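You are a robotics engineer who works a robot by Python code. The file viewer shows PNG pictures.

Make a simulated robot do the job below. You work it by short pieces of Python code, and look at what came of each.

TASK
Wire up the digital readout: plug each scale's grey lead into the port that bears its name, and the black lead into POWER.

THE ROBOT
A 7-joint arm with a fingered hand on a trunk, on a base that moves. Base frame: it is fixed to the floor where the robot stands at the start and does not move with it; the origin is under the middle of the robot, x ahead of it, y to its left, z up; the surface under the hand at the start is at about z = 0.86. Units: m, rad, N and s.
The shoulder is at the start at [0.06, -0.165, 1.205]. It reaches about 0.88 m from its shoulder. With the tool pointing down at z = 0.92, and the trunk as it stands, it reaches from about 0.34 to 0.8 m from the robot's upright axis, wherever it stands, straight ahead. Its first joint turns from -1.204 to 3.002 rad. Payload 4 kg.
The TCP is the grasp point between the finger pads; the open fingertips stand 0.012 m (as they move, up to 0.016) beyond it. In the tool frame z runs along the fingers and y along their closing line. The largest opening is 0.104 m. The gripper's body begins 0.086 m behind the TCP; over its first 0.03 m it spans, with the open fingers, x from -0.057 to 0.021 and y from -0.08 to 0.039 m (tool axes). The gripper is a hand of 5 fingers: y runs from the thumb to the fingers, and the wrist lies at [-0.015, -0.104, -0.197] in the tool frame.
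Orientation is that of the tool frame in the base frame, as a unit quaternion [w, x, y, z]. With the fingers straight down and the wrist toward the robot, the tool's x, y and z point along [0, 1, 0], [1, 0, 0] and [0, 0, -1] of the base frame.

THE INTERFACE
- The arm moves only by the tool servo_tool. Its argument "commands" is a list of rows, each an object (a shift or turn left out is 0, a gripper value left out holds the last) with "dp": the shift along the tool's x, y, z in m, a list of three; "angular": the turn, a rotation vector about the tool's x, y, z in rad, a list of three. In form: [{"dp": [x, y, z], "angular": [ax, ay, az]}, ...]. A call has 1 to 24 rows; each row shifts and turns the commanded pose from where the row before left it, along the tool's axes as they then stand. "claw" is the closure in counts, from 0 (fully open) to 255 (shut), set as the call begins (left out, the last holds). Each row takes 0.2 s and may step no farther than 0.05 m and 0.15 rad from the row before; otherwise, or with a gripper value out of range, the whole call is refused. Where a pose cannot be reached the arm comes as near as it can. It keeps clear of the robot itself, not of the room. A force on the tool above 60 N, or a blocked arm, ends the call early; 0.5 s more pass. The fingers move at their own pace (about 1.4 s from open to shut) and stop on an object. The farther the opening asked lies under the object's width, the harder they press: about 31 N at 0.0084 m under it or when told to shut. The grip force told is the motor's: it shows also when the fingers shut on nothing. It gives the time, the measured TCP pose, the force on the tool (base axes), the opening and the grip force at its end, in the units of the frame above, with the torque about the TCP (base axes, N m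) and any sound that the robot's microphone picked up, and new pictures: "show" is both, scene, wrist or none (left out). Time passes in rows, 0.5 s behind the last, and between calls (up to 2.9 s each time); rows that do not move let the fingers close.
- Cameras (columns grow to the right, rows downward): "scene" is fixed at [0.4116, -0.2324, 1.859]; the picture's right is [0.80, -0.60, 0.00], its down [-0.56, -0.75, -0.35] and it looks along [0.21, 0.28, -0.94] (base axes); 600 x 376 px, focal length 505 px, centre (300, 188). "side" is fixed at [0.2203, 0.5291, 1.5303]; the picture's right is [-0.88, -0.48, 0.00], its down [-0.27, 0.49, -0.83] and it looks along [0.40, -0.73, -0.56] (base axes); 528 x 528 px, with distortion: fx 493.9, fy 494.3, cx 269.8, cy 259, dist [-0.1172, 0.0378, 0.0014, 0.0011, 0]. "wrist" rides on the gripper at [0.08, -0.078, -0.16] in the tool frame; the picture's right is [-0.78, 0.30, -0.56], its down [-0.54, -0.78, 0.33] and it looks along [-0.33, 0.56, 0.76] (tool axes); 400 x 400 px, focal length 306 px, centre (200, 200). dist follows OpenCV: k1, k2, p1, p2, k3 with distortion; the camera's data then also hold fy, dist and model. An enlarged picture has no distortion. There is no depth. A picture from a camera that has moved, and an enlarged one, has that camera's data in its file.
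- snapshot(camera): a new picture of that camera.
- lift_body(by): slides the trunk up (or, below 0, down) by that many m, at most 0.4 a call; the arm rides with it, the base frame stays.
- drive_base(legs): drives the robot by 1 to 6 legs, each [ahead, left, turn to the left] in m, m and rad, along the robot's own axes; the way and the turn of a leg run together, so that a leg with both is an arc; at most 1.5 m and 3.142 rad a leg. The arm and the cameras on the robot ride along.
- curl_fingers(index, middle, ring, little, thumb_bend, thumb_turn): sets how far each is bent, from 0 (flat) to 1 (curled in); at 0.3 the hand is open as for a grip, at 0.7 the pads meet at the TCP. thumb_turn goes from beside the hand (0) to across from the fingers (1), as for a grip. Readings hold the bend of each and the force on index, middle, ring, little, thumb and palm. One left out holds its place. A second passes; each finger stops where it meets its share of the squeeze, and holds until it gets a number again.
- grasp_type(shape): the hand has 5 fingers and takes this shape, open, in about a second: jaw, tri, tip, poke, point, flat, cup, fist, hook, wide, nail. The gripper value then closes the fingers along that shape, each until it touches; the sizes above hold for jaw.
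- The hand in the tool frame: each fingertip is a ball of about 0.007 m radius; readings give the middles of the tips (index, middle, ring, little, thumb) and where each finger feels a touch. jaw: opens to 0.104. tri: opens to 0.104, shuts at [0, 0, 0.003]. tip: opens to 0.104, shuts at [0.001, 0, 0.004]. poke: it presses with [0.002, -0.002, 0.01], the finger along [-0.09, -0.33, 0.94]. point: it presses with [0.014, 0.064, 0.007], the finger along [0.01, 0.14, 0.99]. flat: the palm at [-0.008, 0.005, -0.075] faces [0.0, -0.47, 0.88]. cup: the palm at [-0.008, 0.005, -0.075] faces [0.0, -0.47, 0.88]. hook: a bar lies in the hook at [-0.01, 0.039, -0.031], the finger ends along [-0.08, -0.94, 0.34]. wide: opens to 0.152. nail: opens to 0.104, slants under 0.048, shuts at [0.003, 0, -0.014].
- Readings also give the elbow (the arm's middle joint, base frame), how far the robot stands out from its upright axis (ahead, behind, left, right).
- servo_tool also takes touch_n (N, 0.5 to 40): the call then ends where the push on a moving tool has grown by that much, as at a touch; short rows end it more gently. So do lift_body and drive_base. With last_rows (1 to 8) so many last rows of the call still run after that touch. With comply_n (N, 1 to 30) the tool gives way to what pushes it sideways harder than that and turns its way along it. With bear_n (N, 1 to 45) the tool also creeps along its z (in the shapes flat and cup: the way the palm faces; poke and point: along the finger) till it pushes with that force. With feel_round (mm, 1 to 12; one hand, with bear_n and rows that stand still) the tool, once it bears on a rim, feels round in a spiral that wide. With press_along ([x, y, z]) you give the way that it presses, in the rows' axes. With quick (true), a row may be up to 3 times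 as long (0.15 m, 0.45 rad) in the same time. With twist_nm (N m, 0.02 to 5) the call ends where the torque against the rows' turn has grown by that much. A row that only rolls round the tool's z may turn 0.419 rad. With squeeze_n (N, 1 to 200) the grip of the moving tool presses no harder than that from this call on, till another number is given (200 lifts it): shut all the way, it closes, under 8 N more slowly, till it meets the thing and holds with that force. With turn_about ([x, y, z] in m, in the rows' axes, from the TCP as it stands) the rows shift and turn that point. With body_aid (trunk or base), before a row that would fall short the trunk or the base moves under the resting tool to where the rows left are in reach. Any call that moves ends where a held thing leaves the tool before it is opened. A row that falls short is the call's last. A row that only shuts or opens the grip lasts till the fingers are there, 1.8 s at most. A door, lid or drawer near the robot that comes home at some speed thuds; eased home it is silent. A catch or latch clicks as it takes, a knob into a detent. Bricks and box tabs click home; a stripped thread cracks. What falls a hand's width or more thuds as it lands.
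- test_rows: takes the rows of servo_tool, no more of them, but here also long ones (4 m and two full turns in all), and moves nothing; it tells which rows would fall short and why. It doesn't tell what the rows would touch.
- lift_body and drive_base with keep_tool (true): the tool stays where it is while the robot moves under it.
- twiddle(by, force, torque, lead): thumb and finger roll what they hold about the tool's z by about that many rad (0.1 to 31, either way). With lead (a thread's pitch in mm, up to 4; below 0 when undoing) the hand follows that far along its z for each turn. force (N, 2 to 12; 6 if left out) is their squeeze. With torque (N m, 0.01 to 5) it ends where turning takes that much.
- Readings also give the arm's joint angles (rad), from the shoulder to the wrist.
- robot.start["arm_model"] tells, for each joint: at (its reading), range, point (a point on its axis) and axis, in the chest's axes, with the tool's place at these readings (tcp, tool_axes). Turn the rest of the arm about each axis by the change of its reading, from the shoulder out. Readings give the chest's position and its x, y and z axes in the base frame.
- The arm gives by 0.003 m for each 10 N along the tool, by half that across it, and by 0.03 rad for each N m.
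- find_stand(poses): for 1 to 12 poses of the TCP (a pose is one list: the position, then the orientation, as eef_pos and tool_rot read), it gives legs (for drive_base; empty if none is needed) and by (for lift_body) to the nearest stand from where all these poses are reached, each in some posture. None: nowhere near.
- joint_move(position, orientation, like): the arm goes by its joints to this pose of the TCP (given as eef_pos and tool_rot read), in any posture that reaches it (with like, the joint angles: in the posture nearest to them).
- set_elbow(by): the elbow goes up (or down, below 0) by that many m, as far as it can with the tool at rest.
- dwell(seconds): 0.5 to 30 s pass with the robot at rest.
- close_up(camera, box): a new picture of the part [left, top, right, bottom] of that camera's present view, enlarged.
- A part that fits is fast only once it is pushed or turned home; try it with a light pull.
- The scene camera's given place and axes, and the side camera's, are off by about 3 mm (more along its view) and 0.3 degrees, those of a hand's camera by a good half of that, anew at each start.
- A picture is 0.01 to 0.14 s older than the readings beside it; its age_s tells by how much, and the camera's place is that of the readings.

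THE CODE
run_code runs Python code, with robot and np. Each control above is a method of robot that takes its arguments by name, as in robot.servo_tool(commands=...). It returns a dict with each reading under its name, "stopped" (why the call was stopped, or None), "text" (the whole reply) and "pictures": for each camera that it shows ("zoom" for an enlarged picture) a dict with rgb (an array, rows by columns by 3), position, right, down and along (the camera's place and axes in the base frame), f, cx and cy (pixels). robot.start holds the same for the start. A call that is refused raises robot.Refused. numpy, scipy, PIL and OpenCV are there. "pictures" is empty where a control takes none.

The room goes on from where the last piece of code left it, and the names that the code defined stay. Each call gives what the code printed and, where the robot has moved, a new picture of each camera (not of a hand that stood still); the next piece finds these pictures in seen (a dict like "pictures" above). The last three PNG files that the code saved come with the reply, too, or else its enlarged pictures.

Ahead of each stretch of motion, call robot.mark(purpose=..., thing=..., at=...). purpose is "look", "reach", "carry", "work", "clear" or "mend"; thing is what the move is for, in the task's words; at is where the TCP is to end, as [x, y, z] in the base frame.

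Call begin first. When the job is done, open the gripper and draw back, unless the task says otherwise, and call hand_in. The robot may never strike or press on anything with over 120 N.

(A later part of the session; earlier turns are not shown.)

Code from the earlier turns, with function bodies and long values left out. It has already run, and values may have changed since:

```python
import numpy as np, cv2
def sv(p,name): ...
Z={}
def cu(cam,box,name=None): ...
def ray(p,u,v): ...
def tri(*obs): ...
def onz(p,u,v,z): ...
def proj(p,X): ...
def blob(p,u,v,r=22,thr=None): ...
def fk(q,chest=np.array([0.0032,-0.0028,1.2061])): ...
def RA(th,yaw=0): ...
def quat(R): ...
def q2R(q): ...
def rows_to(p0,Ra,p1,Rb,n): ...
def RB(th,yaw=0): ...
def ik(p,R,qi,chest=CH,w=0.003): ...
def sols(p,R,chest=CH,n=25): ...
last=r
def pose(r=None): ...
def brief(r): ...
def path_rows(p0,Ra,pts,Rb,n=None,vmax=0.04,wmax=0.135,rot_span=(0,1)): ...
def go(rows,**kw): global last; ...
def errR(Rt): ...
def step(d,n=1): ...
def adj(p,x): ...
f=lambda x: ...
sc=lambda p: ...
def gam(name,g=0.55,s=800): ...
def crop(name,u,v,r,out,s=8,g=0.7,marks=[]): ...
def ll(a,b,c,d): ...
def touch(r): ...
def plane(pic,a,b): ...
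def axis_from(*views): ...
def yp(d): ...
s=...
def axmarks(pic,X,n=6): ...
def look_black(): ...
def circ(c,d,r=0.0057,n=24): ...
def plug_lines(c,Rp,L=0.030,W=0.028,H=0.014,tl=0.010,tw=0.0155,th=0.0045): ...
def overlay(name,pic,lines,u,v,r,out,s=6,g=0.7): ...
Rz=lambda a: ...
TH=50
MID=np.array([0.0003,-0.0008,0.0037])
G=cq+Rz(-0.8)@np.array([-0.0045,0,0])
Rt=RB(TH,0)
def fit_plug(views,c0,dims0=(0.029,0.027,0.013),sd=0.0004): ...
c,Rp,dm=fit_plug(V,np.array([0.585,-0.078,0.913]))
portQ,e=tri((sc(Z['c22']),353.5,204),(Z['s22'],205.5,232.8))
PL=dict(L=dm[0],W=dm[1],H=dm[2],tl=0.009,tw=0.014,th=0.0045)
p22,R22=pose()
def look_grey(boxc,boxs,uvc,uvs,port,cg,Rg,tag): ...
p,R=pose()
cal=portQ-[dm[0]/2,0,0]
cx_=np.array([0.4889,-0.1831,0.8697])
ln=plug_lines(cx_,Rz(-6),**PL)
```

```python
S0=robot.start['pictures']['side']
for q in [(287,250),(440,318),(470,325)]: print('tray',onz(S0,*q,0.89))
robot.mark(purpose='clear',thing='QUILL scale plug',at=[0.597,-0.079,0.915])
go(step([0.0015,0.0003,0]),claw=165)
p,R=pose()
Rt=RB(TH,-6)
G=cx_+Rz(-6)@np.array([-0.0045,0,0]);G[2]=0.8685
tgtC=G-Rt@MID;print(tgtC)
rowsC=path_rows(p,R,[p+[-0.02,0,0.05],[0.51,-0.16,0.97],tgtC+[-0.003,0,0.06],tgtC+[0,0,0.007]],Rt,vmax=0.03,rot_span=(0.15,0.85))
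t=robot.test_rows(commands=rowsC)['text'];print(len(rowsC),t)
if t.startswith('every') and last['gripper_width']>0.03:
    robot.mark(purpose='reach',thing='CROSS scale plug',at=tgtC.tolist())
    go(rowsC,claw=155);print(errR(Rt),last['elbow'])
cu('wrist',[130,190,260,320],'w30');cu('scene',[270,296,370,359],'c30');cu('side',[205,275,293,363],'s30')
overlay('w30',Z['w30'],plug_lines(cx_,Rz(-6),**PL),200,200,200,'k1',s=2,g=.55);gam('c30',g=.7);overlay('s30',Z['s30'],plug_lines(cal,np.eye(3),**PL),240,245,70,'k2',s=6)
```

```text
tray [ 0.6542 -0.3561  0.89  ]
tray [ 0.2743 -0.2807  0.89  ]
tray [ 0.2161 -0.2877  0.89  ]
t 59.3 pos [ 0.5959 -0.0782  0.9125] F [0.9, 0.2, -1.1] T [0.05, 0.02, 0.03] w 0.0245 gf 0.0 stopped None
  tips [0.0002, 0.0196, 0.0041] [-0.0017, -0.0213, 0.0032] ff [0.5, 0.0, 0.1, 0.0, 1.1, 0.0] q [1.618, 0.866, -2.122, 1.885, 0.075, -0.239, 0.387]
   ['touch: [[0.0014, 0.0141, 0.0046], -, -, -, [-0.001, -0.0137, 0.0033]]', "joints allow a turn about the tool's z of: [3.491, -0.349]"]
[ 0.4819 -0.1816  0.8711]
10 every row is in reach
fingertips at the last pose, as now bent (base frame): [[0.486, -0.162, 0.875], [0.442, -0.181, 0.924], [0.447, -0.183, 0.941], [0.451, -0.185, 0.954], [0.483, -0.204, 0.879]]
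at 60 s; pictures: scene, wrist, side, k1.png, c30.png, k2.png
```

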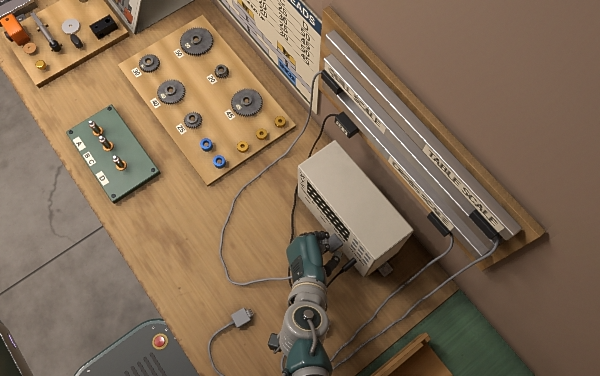

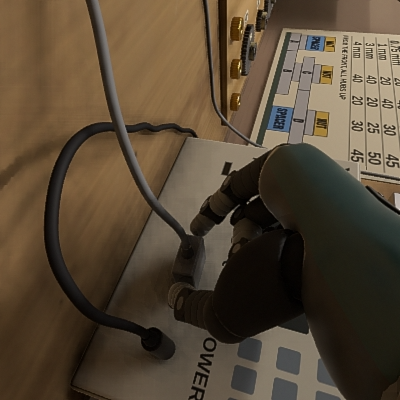

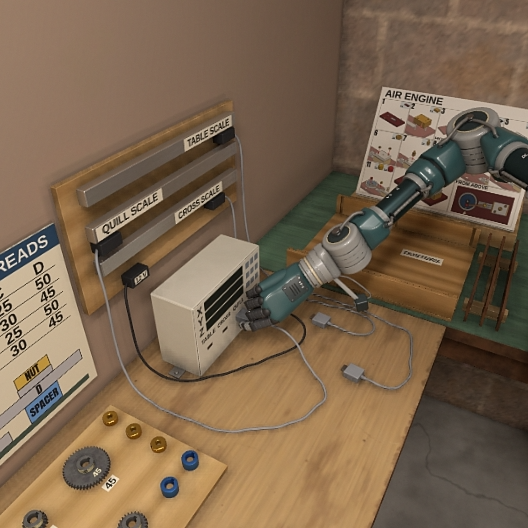

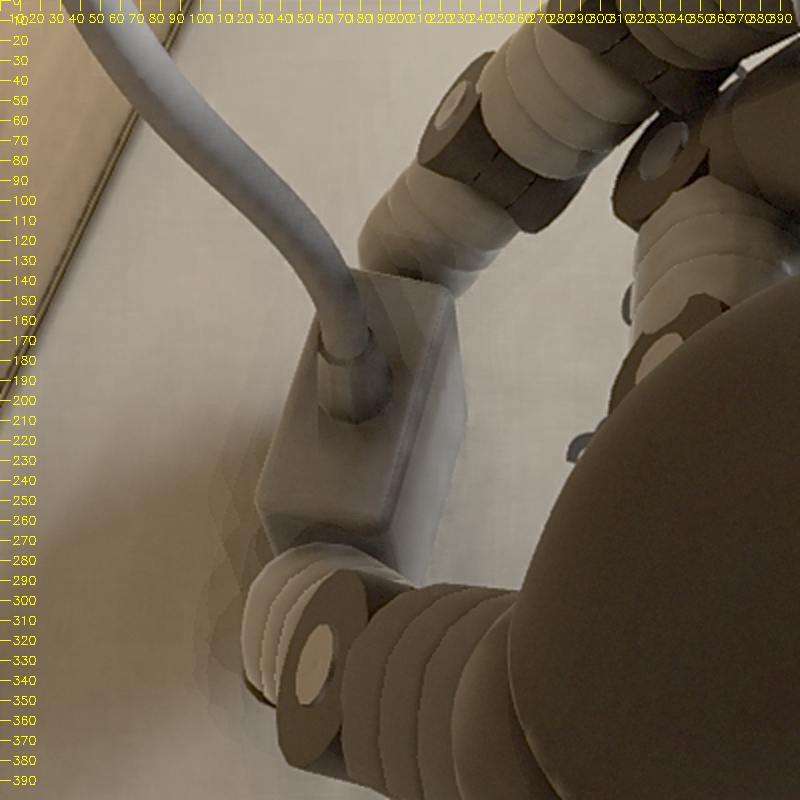

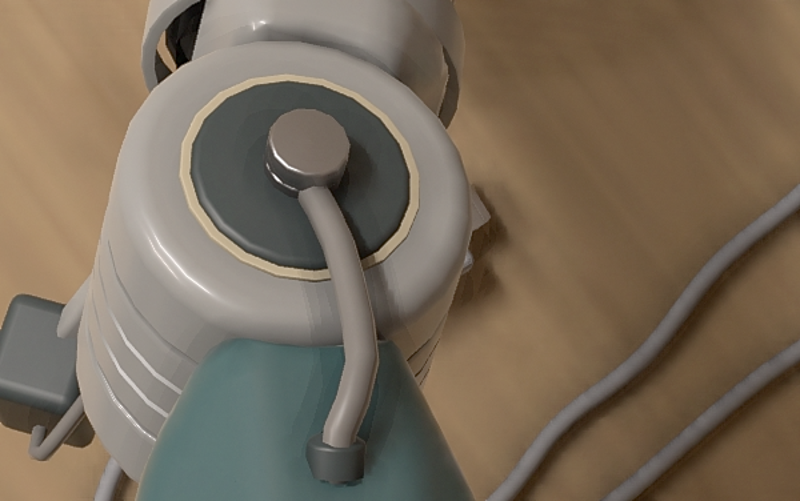

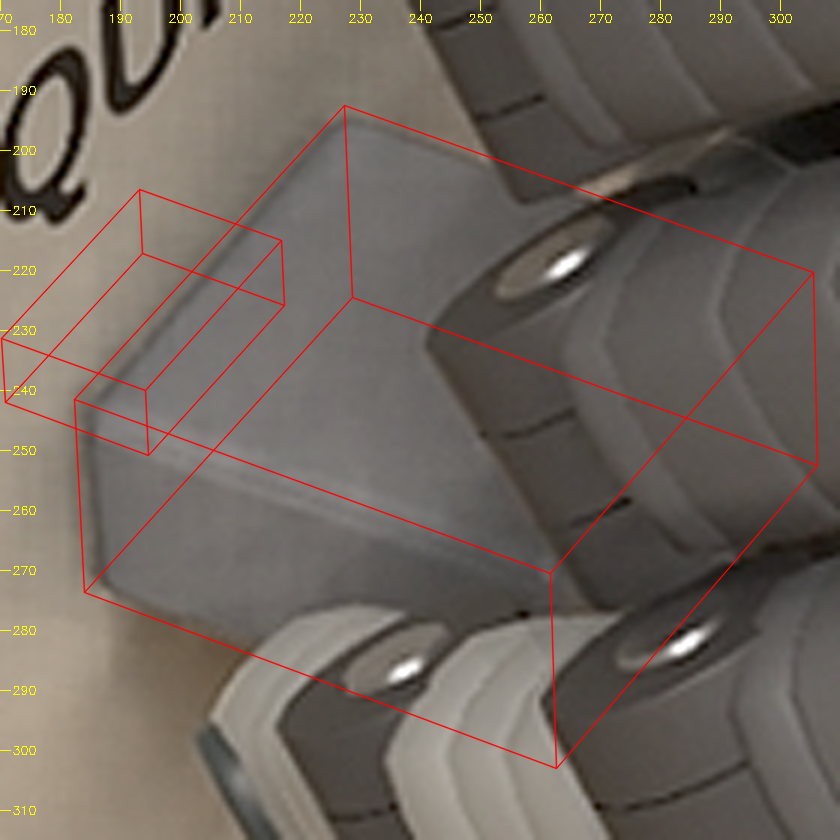

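```python
robot.mark(purpose='reach',thing='CROSS scale plug',at=tgtC.tolist())
go(rowsC,claw=155);print(errR(Rt),last['elbow'])
cu('wrist',[130,190,260,320],'w30');cu('scene',[270,296,370,359],'c30');cu('side',[205,275,293,363],'s30')
overlay('w30',Z['w30'],plug_lines(cx_,Rz(-6),**PL),200,200,200,'k1',s=2,g=.55);gam('c30',g=.7);overlay('s30',Z['s30'],plug_lines(cal,np.eye(3),**PL),240,245,70,'k2',s=6)
```

```text
t 62.0 pos [ 0.4794 -0.1822  0.8798] F [-0.1, 0.1, -0.1] T [-0.01, 0.04, 0.0] w 0.0395 gf 0.1 stopped None
  tips [0.0, 0.0263, 0.0043] [0.0007, -0.0288, 0.0035] ff [0.1, 0.0, 0.1, 0.0, 0.0, 0.1] q [1.396, 1.314, -2.059, 2.176, -0.222, -0.279, 0.389]
   ["joints allow a turn about the tool's z of: [4.363, -0.349]"]
[-0.0624 -0.0998  0.1563] [0.1604, -0.4904, 1.1806]
at 62 s; pictures: scene, wrist, side, k1.png, c30.png, k2.png
```

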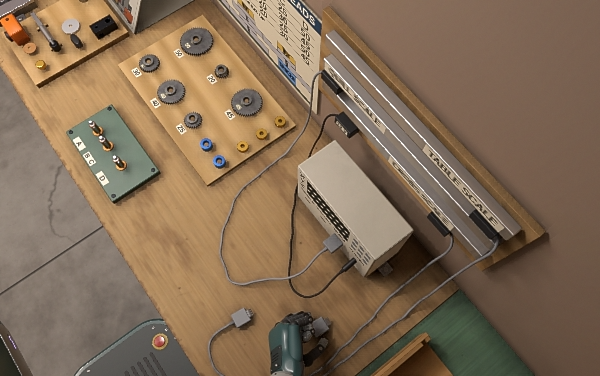

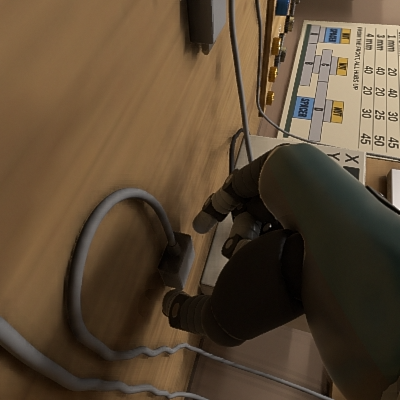

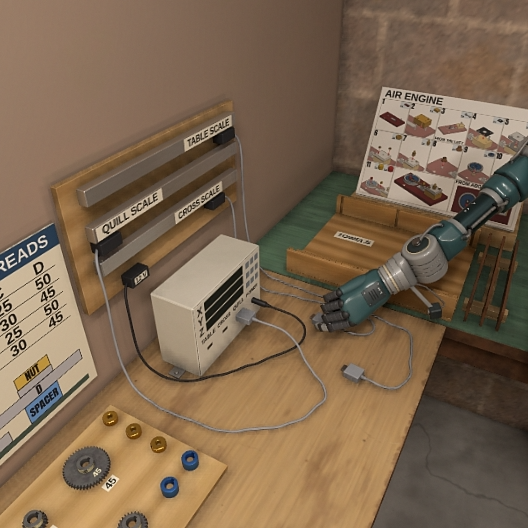

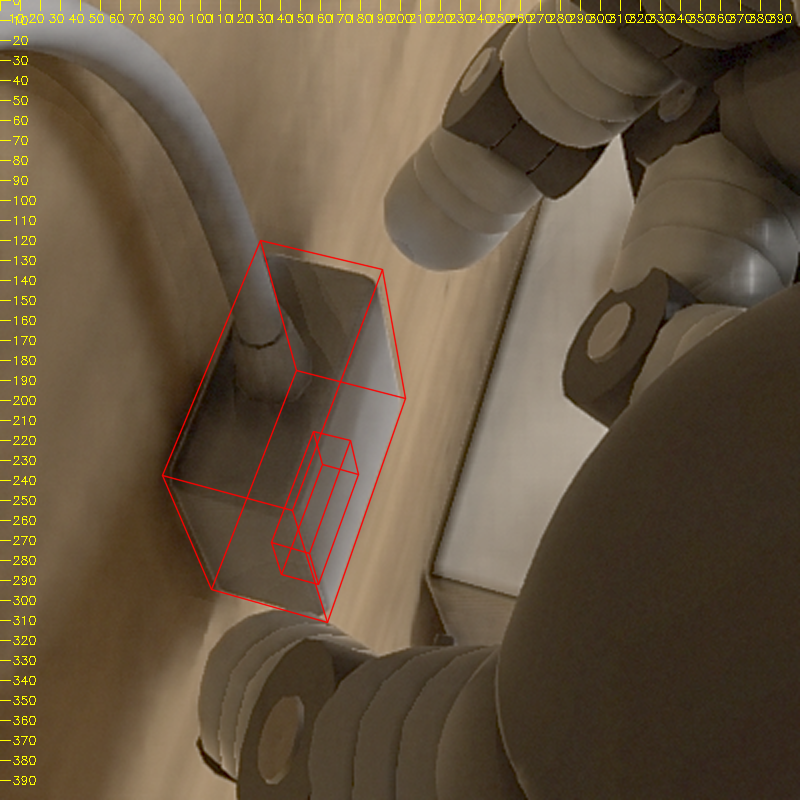

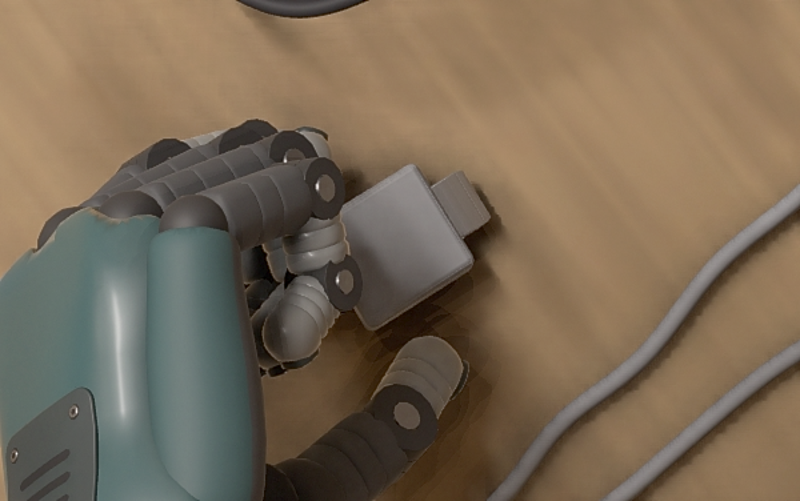

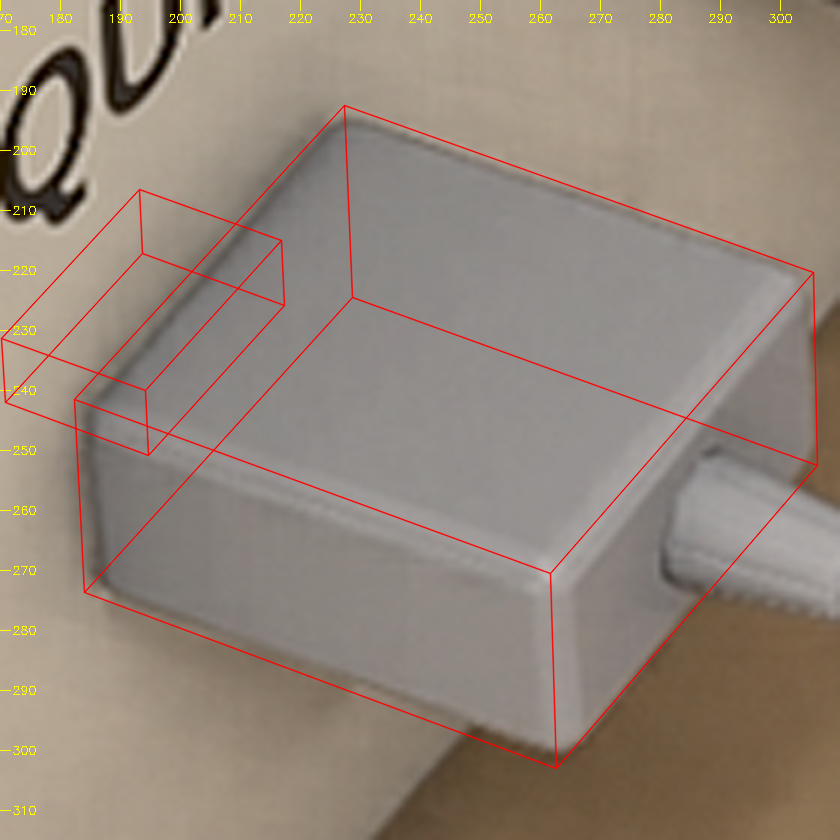

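```python
go(step([0.003,0.0003,-0.005])+step([0,0,-0.007],4),touch_n=2)
go([{'dp':[0,0,0]}]*5,claw=255,squeeze_n=20);touch(last)
cu('wrist',[130,190,260,320],'w31');cu('scene',[270,296,370,359],'c31');gam('w31');gam('c31',g=.7)
```

```text
t 63.7 pos [ 0.4864 -0.1826  0.87  ] F [0.6, 0.0, 0.3] T [0.02, -0.02, 0.04] w 0.0398 gf 0.0 stopped stopped in row 5: the force on the tool changed by as much as was asked; the commanded pose now lies on the row's line, as far along as the tool got
  tips [0.0, 0.0263, 0.0043] [0.0007, -0.0288, 0.0035] ff [0.3, 0.0, 0.1, 0.0, 0.1, 0.1] q [1.346, 1.297, -2.021, 2.143, -0.264, -0.272, 0.426]
   ['touch: [[0.0026, 0.0298, 0.0125], -, -, -, -]', "joints allow a turn about the tool's z of: [4.363, -0.349]", "stopped in row 5: the force on the tool changed by as much as was asked; the commanded pose now lies on the row's line, as far along as the tool got"]
t 65.2 pos [ 0.4863 -0.1826  0.8699] F [-0.7, -0.9, 0.2] T [0.0, -0.01, 0.02] w 0.0213 gf 19.9 stopped None
  tips [-0.0001, 0.0174, 0.0036] [-0.0001, -0.0182, 0.0028] ff [20.3, 0.1, 0.0, 0.0, 20.3, 0.0] q [1.346, 1.297, -2.021, 2.145, -0.264, -0.272, 0.426]
   ['mean force: [-0.02, -0.05, 0.25]', 'touch: [[0.0002, 0.0131, 0.0038], -, -, -, [-0.0005, -0.0153, 0.0027]]', "joints allow a turn about the tool's z of: [4.363, -0.349]"]
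   normal 0 [ 0.3 -4.3  0.2]
   normal 4 [-0.4  2.9 -0.1]
at 65 s; pictures: scene, wrist, side, w31.png, c31.png
```

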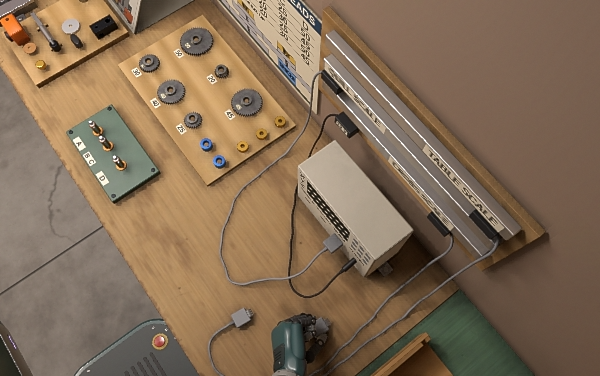

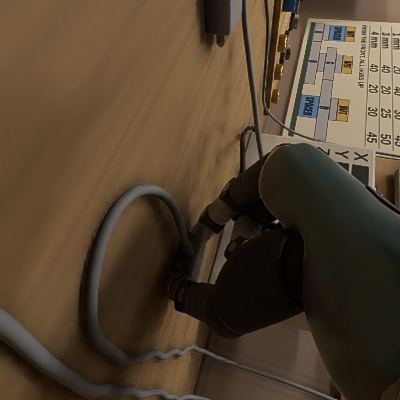

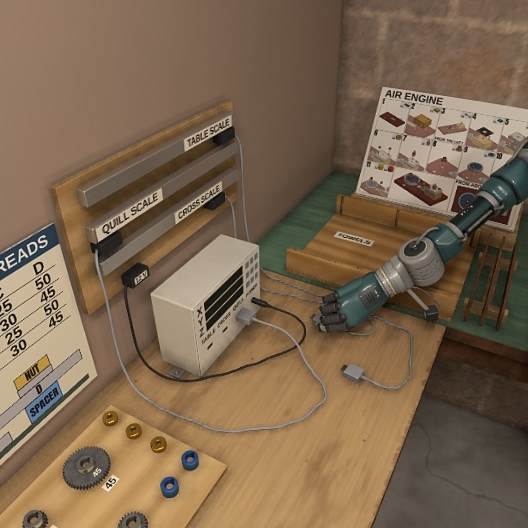

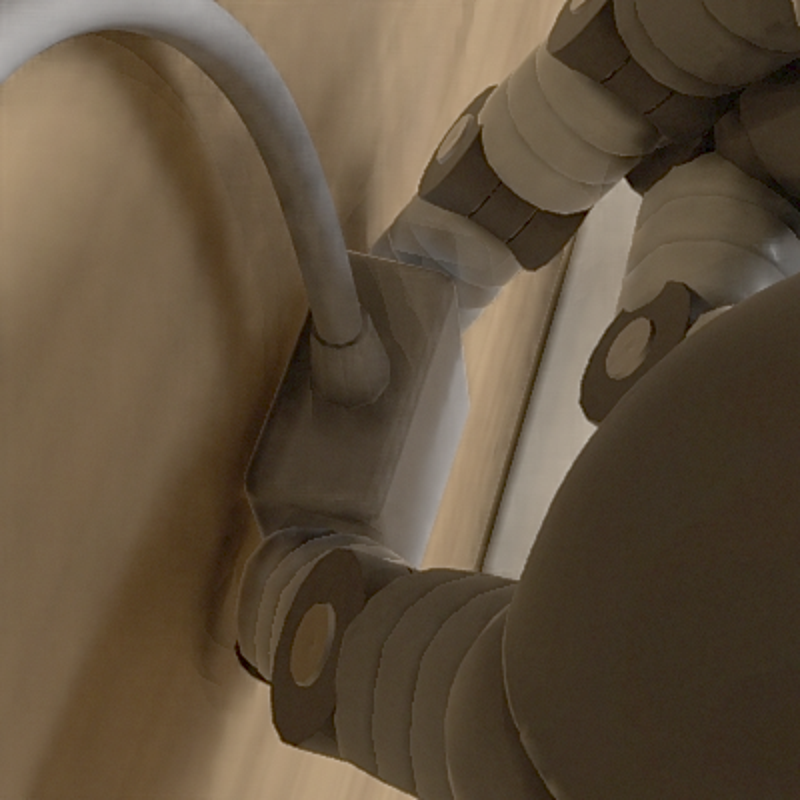

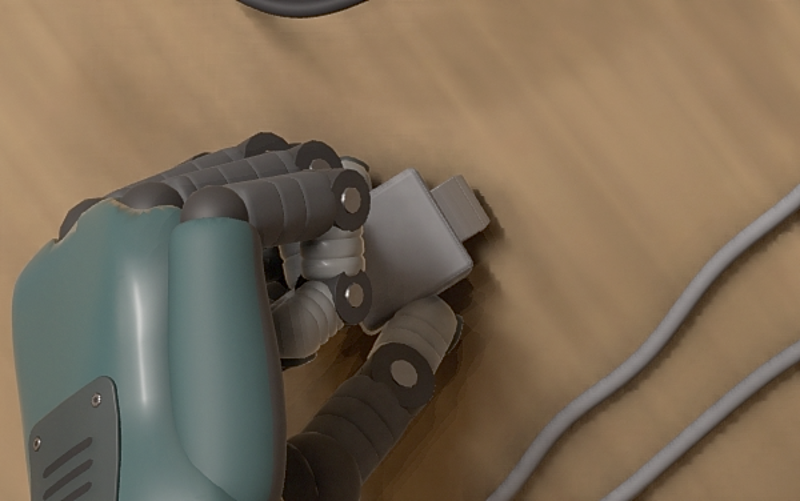

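```python
p,R=pose()
Rt=RB(TH,0.5)
tgt=np.array([0.5815,-0.0290,0.9130])
rows=path_rows(p,R,[p+[0.003,0,0.08],[0.52,-0.12,0.975],[0.53,-0.02,0.975],[0.555,-0.027,0.925],tgt],Rt,vmax=0.025,rot_span=(0.1,0.9))
print(len(rows),robot.test_rows(commands=rows)['text'])
robot.mark(purpose='carry',thing='CROSS scale plug',at=tgt.tolist())
go(rows,claw=255,squeeze_n=24);touch(last);print(errR(Rt))
cu('wrist',[130,190,260,320],'w32');cu('scene',[265,185,365,248],'c32');cu('side',[190,290,278,378],'s32')
crop('c32',310,240,75,'k1',s=6);crop('s32',250,255,60,'k2',s=7);crop('w32',180,205,90,'k3',s=5,g=.55)
```

```text
15 every row is in reach
fingertips at the last pose, as now bent (base frame): [[0.583, -0.012, 0.911], [0.545, -0.032, 0.954], [0.549, -0.036, 0.972], [0.551, -0.037, 0.984], [0.582, -0.048, 0.912]]
t 68.7 pos [ 0.5787 -0.0292  0.9134] F [0.1, -0.8, 0.1] T [0.0, 0.01, 0.03] w 0.02 gf 23.3 stopped None
  tips [-0.0001, 0.0174, 0.0036] [-0.0001, -0.0182, 0.0028] ff [24.2, 0.0, 0.0, 0.0, 24.2, 0.0] q [1.571, 0.782, -2.054, 1.943, 0.154, -0.382, 0.321]
   ['touch: [[-0.0001, 0.0124, 0.005], -, -, -, [-0.0004, -0.0148, 0.0025]]', "joints allow a turn about the tool's z of: [3.491, -0.524]"]
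   normal 0 [ 0.  -5.   1.4]
   normal 4 [-0.3  3.4 -0.3]
[-0.2974 -0.0559 -0.133 ]
at 69 s; pictures: scene, wrist, side, k1.png, k2.png, k3.png
```

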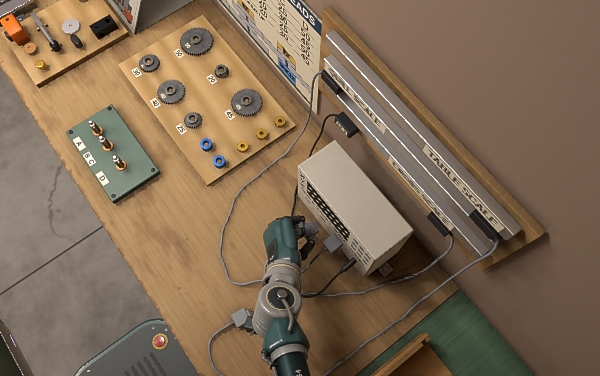

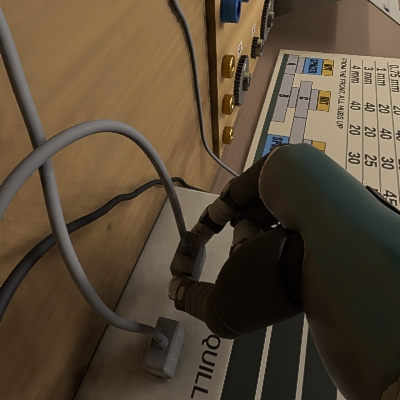

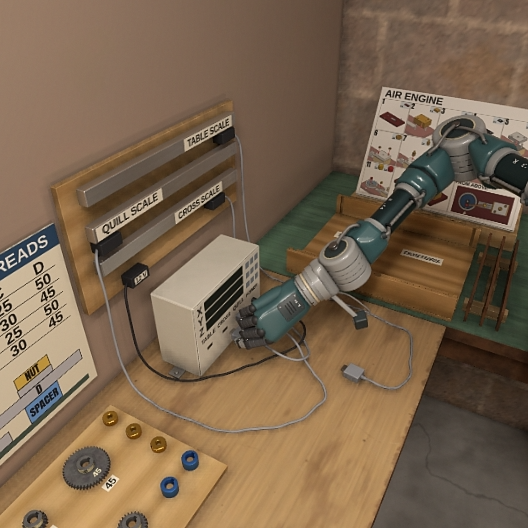

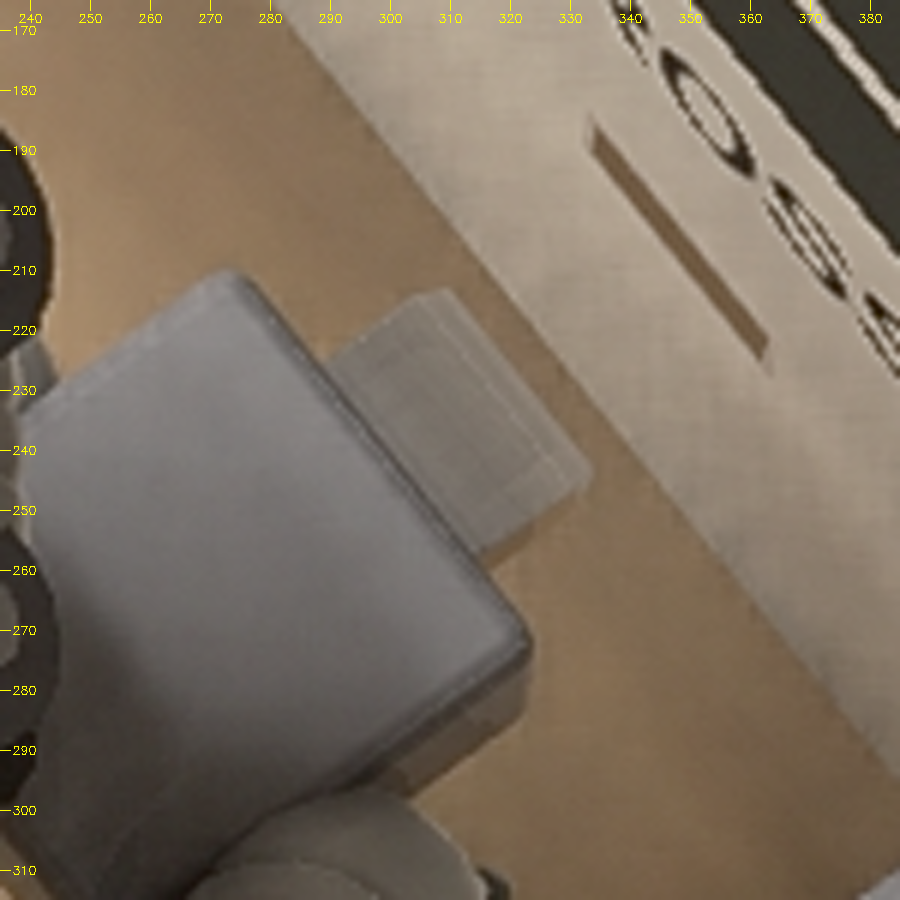

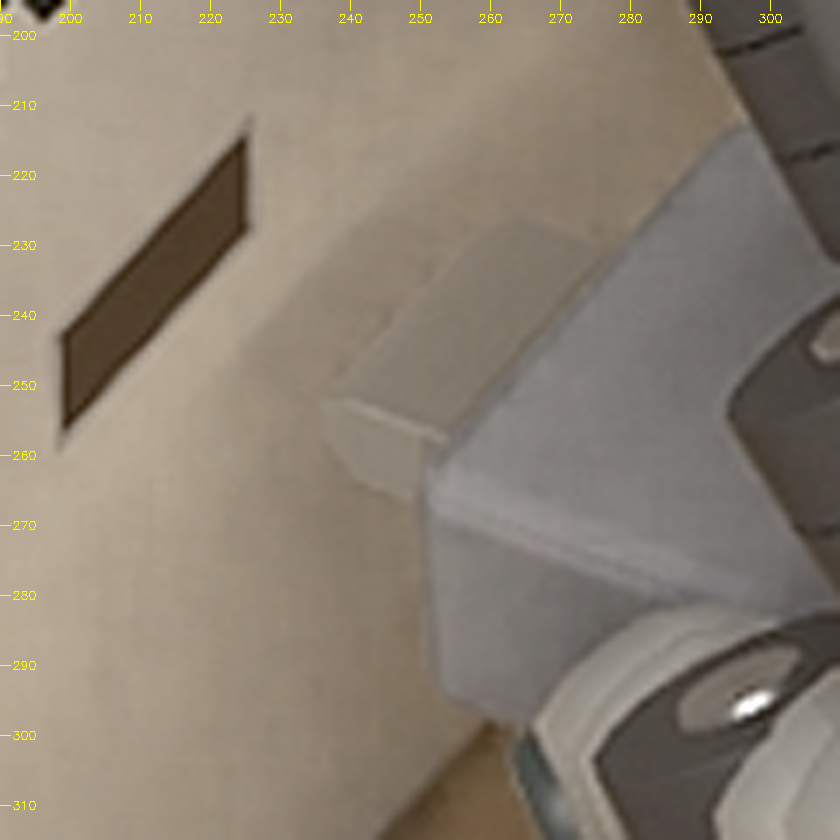

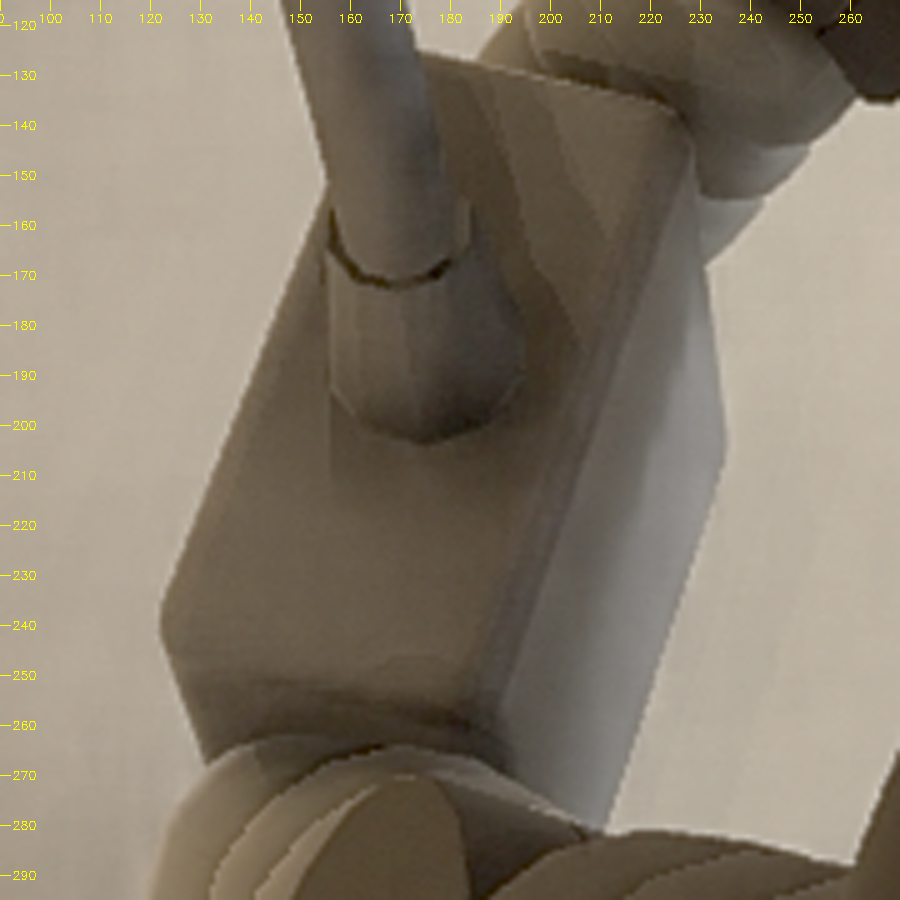

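```python
V=[(sc(Z['c32']),0,{'TL':[(246,227.3),(268,211.3)],'TF':[(279,213.5),(289.5,226),(316,258.5),(322,266.3)],'BR':[(320,285.5),(305,296.5)]}),
   (Z['s32'],0,{'TF':[(290,217),(276,232.3),(254,257)],'FL':[(250.3,268),(251.8,288)],'BL':[(255,295),(262,297.7)]}),
   (Z['w32'],1,{'BB':[(155,153),(124,231)],'RL':[(186,127.6),(221,135.3)],'TL':[(231.3,169),(235,198)],'TF':[(234,214),(211.5,279)],'BR':[(123.5,247),(131,267)]})]
c,Rp,_=fit_plug(V,np.array([0.583,-0.03,0.913]),dims0=dm,sd=0.0002)
portC,e=tri((sc(Z['c32']),348.3,205.3),(Z['s32'],212,235.3));print('port',portC,e)
nose=c+Rp@[dm[0]/2+0.009,0,0];print('nose',nose,'port-nose',portC-nose)
ln=plug_lines(c,Rp,**PL)
overlay('c32',sc(Z['c32']),ln,310,240,75,'k1',s=6);overlay('s32',Z['s32'],ln,250,255,60,'k2',s=7)
```

```text
c [ 0.582  -0.031   0.9145] roll,pitch(nose down +),yaw [-0.1 -0.1  0.4] dims [0.0292 0.0275 0.0136] woff [-0.0007  0.0003  0.0016] rms 0.89
port [ 0.6178 -0.0297  0.9128] [0.0, 0.0]
nose [ 0.6055 -0.0308  0.9145] port-nose [ 0.0123  0.0011 -0.0017]
at 69 s; pictures: k1.png, k2.png
```

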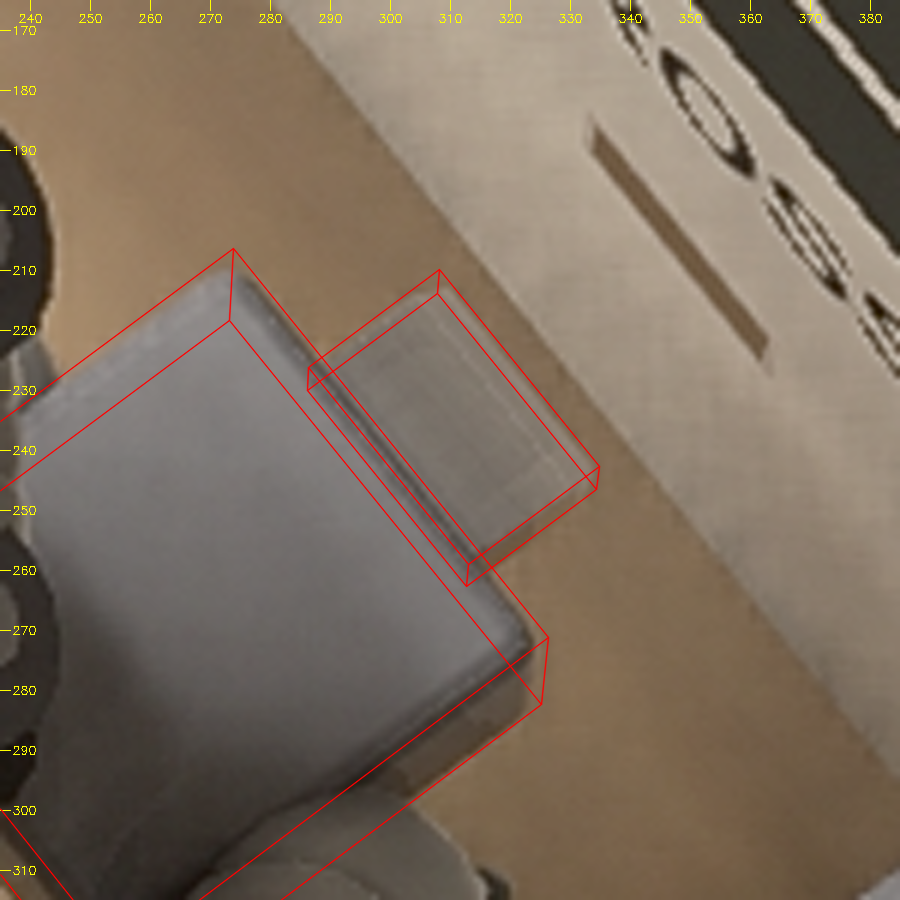

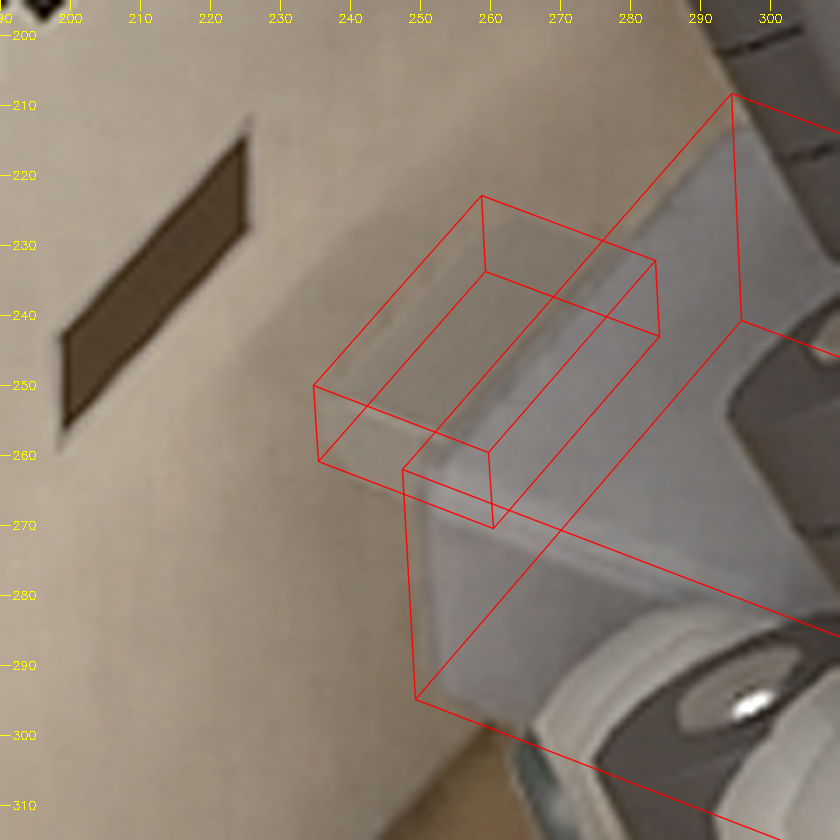

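```python
p32,R32=pose()
robot.mark(purpose='work',thing='CROSS scale plug into CROSS',at=(p32+[0.022,0.0011,-0.0017]).tolist())
go(step([0.007,0.0011,-0.0015],2)+step([0.014,0,0],6),touch_n=5);touch(last)
p,R=pose();print(p-p32)
cal=portC-[dm[0]/2+0.005,0,0]
look_grey([265,185,365,248],[190,290,278,378],(325,225),(235,248),portC,cal,np.eye(3),'33')
```

```text
t 70.7 pos [ 0.5942 -0.0264  0.9133] F [-3.0, 0.0, -0.2] T [0.01, 0.03, -0.01] w 0.0202 gf 23.4 stopped stopped in row 8: the force on the tool changed by as much as was asked; the commanded pose now lies on the row's line, as far along as the tool got
  tips [-0.0001, 0.0174, 0.0036] [-0.0001, -0.0182, 0.0028] ff [23.7, 0.0, 0.0, 0.0, 23.9, 0.1] q [1.571, 0.752, -2.054, 1.881, 0.171, -0.347, 0.316]
   ['touch: [[0.0007, 0.0133, 0.0043], -, -, -, [-0.0003, -0.0152, 0.0029]]', "joints allow a turn about the tool's z of: [3.142, -0.524]", "stopped in row 8: the force on the tool changed by as much as was asked; the commanded pose now lies on the row's line, as far along as the tool got"]
   normal 0 [ 0.8 -4.1  0.7]
   normal 4 [-0.2  3.   0.1]
[ 0.0155  0.0028 -0.0001]
at 71 s; pictures: scene, wrist, side, k1.png, k2.png, k3.png
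```

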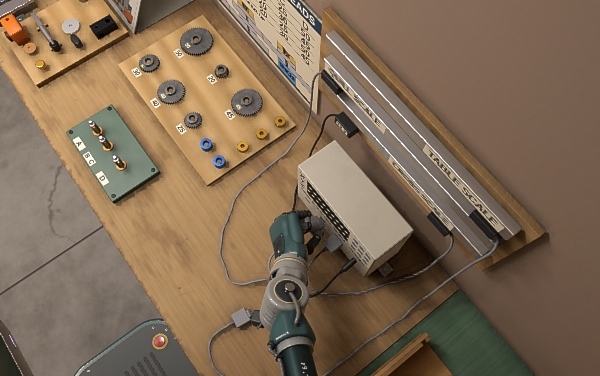

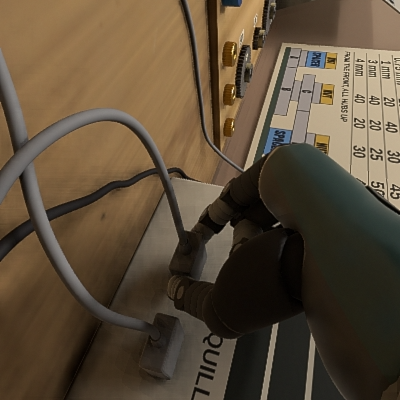

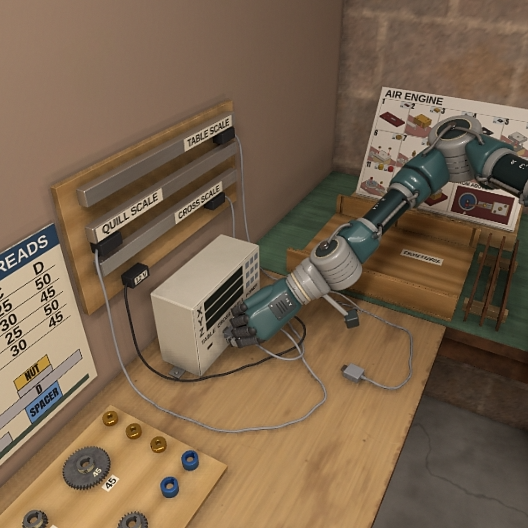

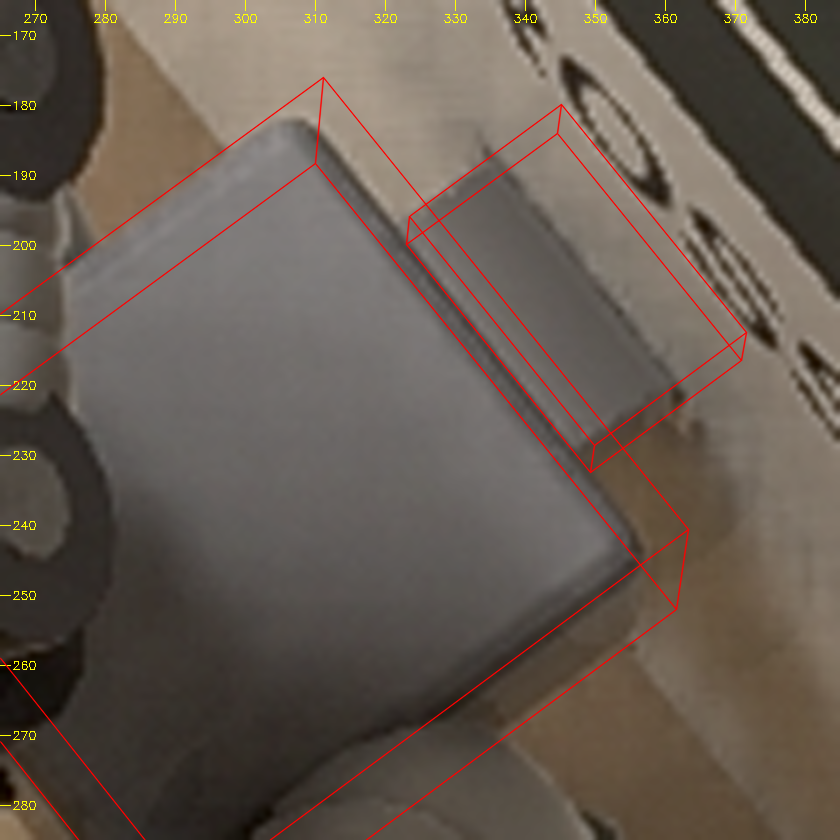

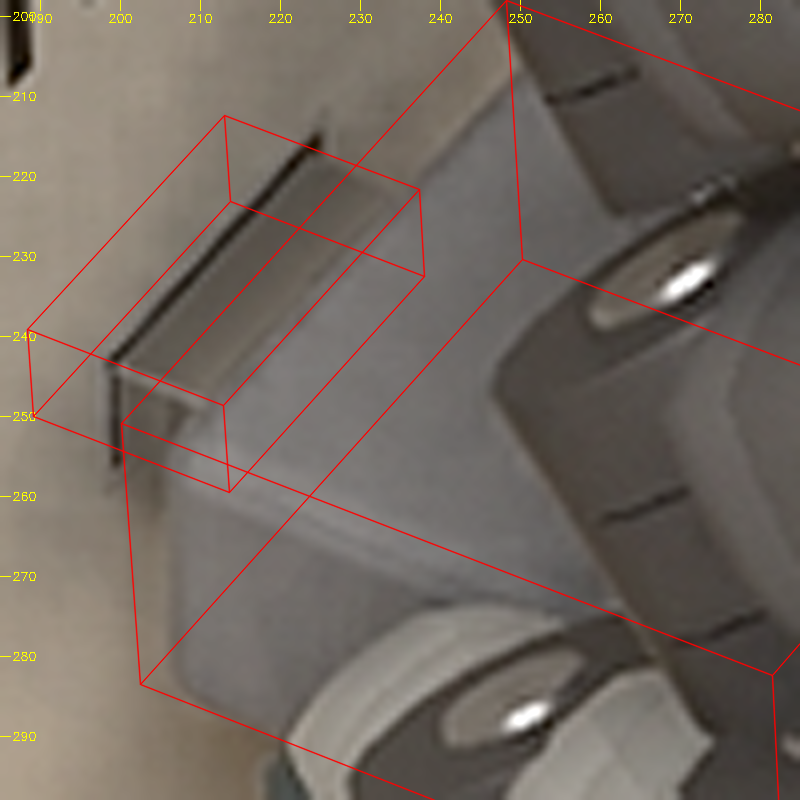

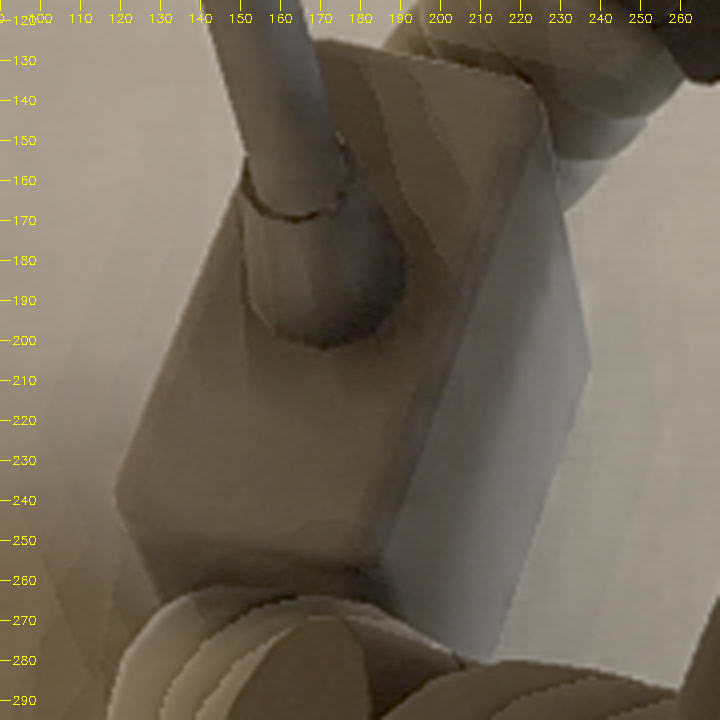

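```python
go(step([0.0155,-0.0015,0.0010],8),touch_n=18);touch(last)
p,R=pose();print(p-p32)
cal=portC-[dm[0]/2,0,0]
look_grey([265,185,365,248],[190,290,278,378],(335,215),(225,243),portC,cal,np.eye(3),'33')
```

```text
t 72.7 pos [ 0.602  -0.0273  0.9145] F [-16.7, -0.5, 1.0] T [0.0, 0.02, 0.03] w 0.0207 gf 24.0 stopped None
  tips [-0.0001, 0.0174, 0.0036] [0.0009, -0.0199, 0.0027] ff [25.5, 0.0, 0.0, 0.0, 26.3, 0.1] q [1.59, 0.731, -2.072, 1.836, 0.201, -0.302, 0.312]
   ['touch: [[-0.0007, 0.0132, 0.0041], -, -, -, [0.0012, -0.015, 0.003]]', "joints allow a turn about the tool's z of: [3.142, -0.349]", 'heard: snap']
   normal 0 [-0.6 -4.2  0.5]
   normal 4 [0.3 4.9 0.3]
[0.0233 0.0019 0.0011]
at 73 s; pictures: scene, wrist, side, k1.png, k2.png, k3.png
```

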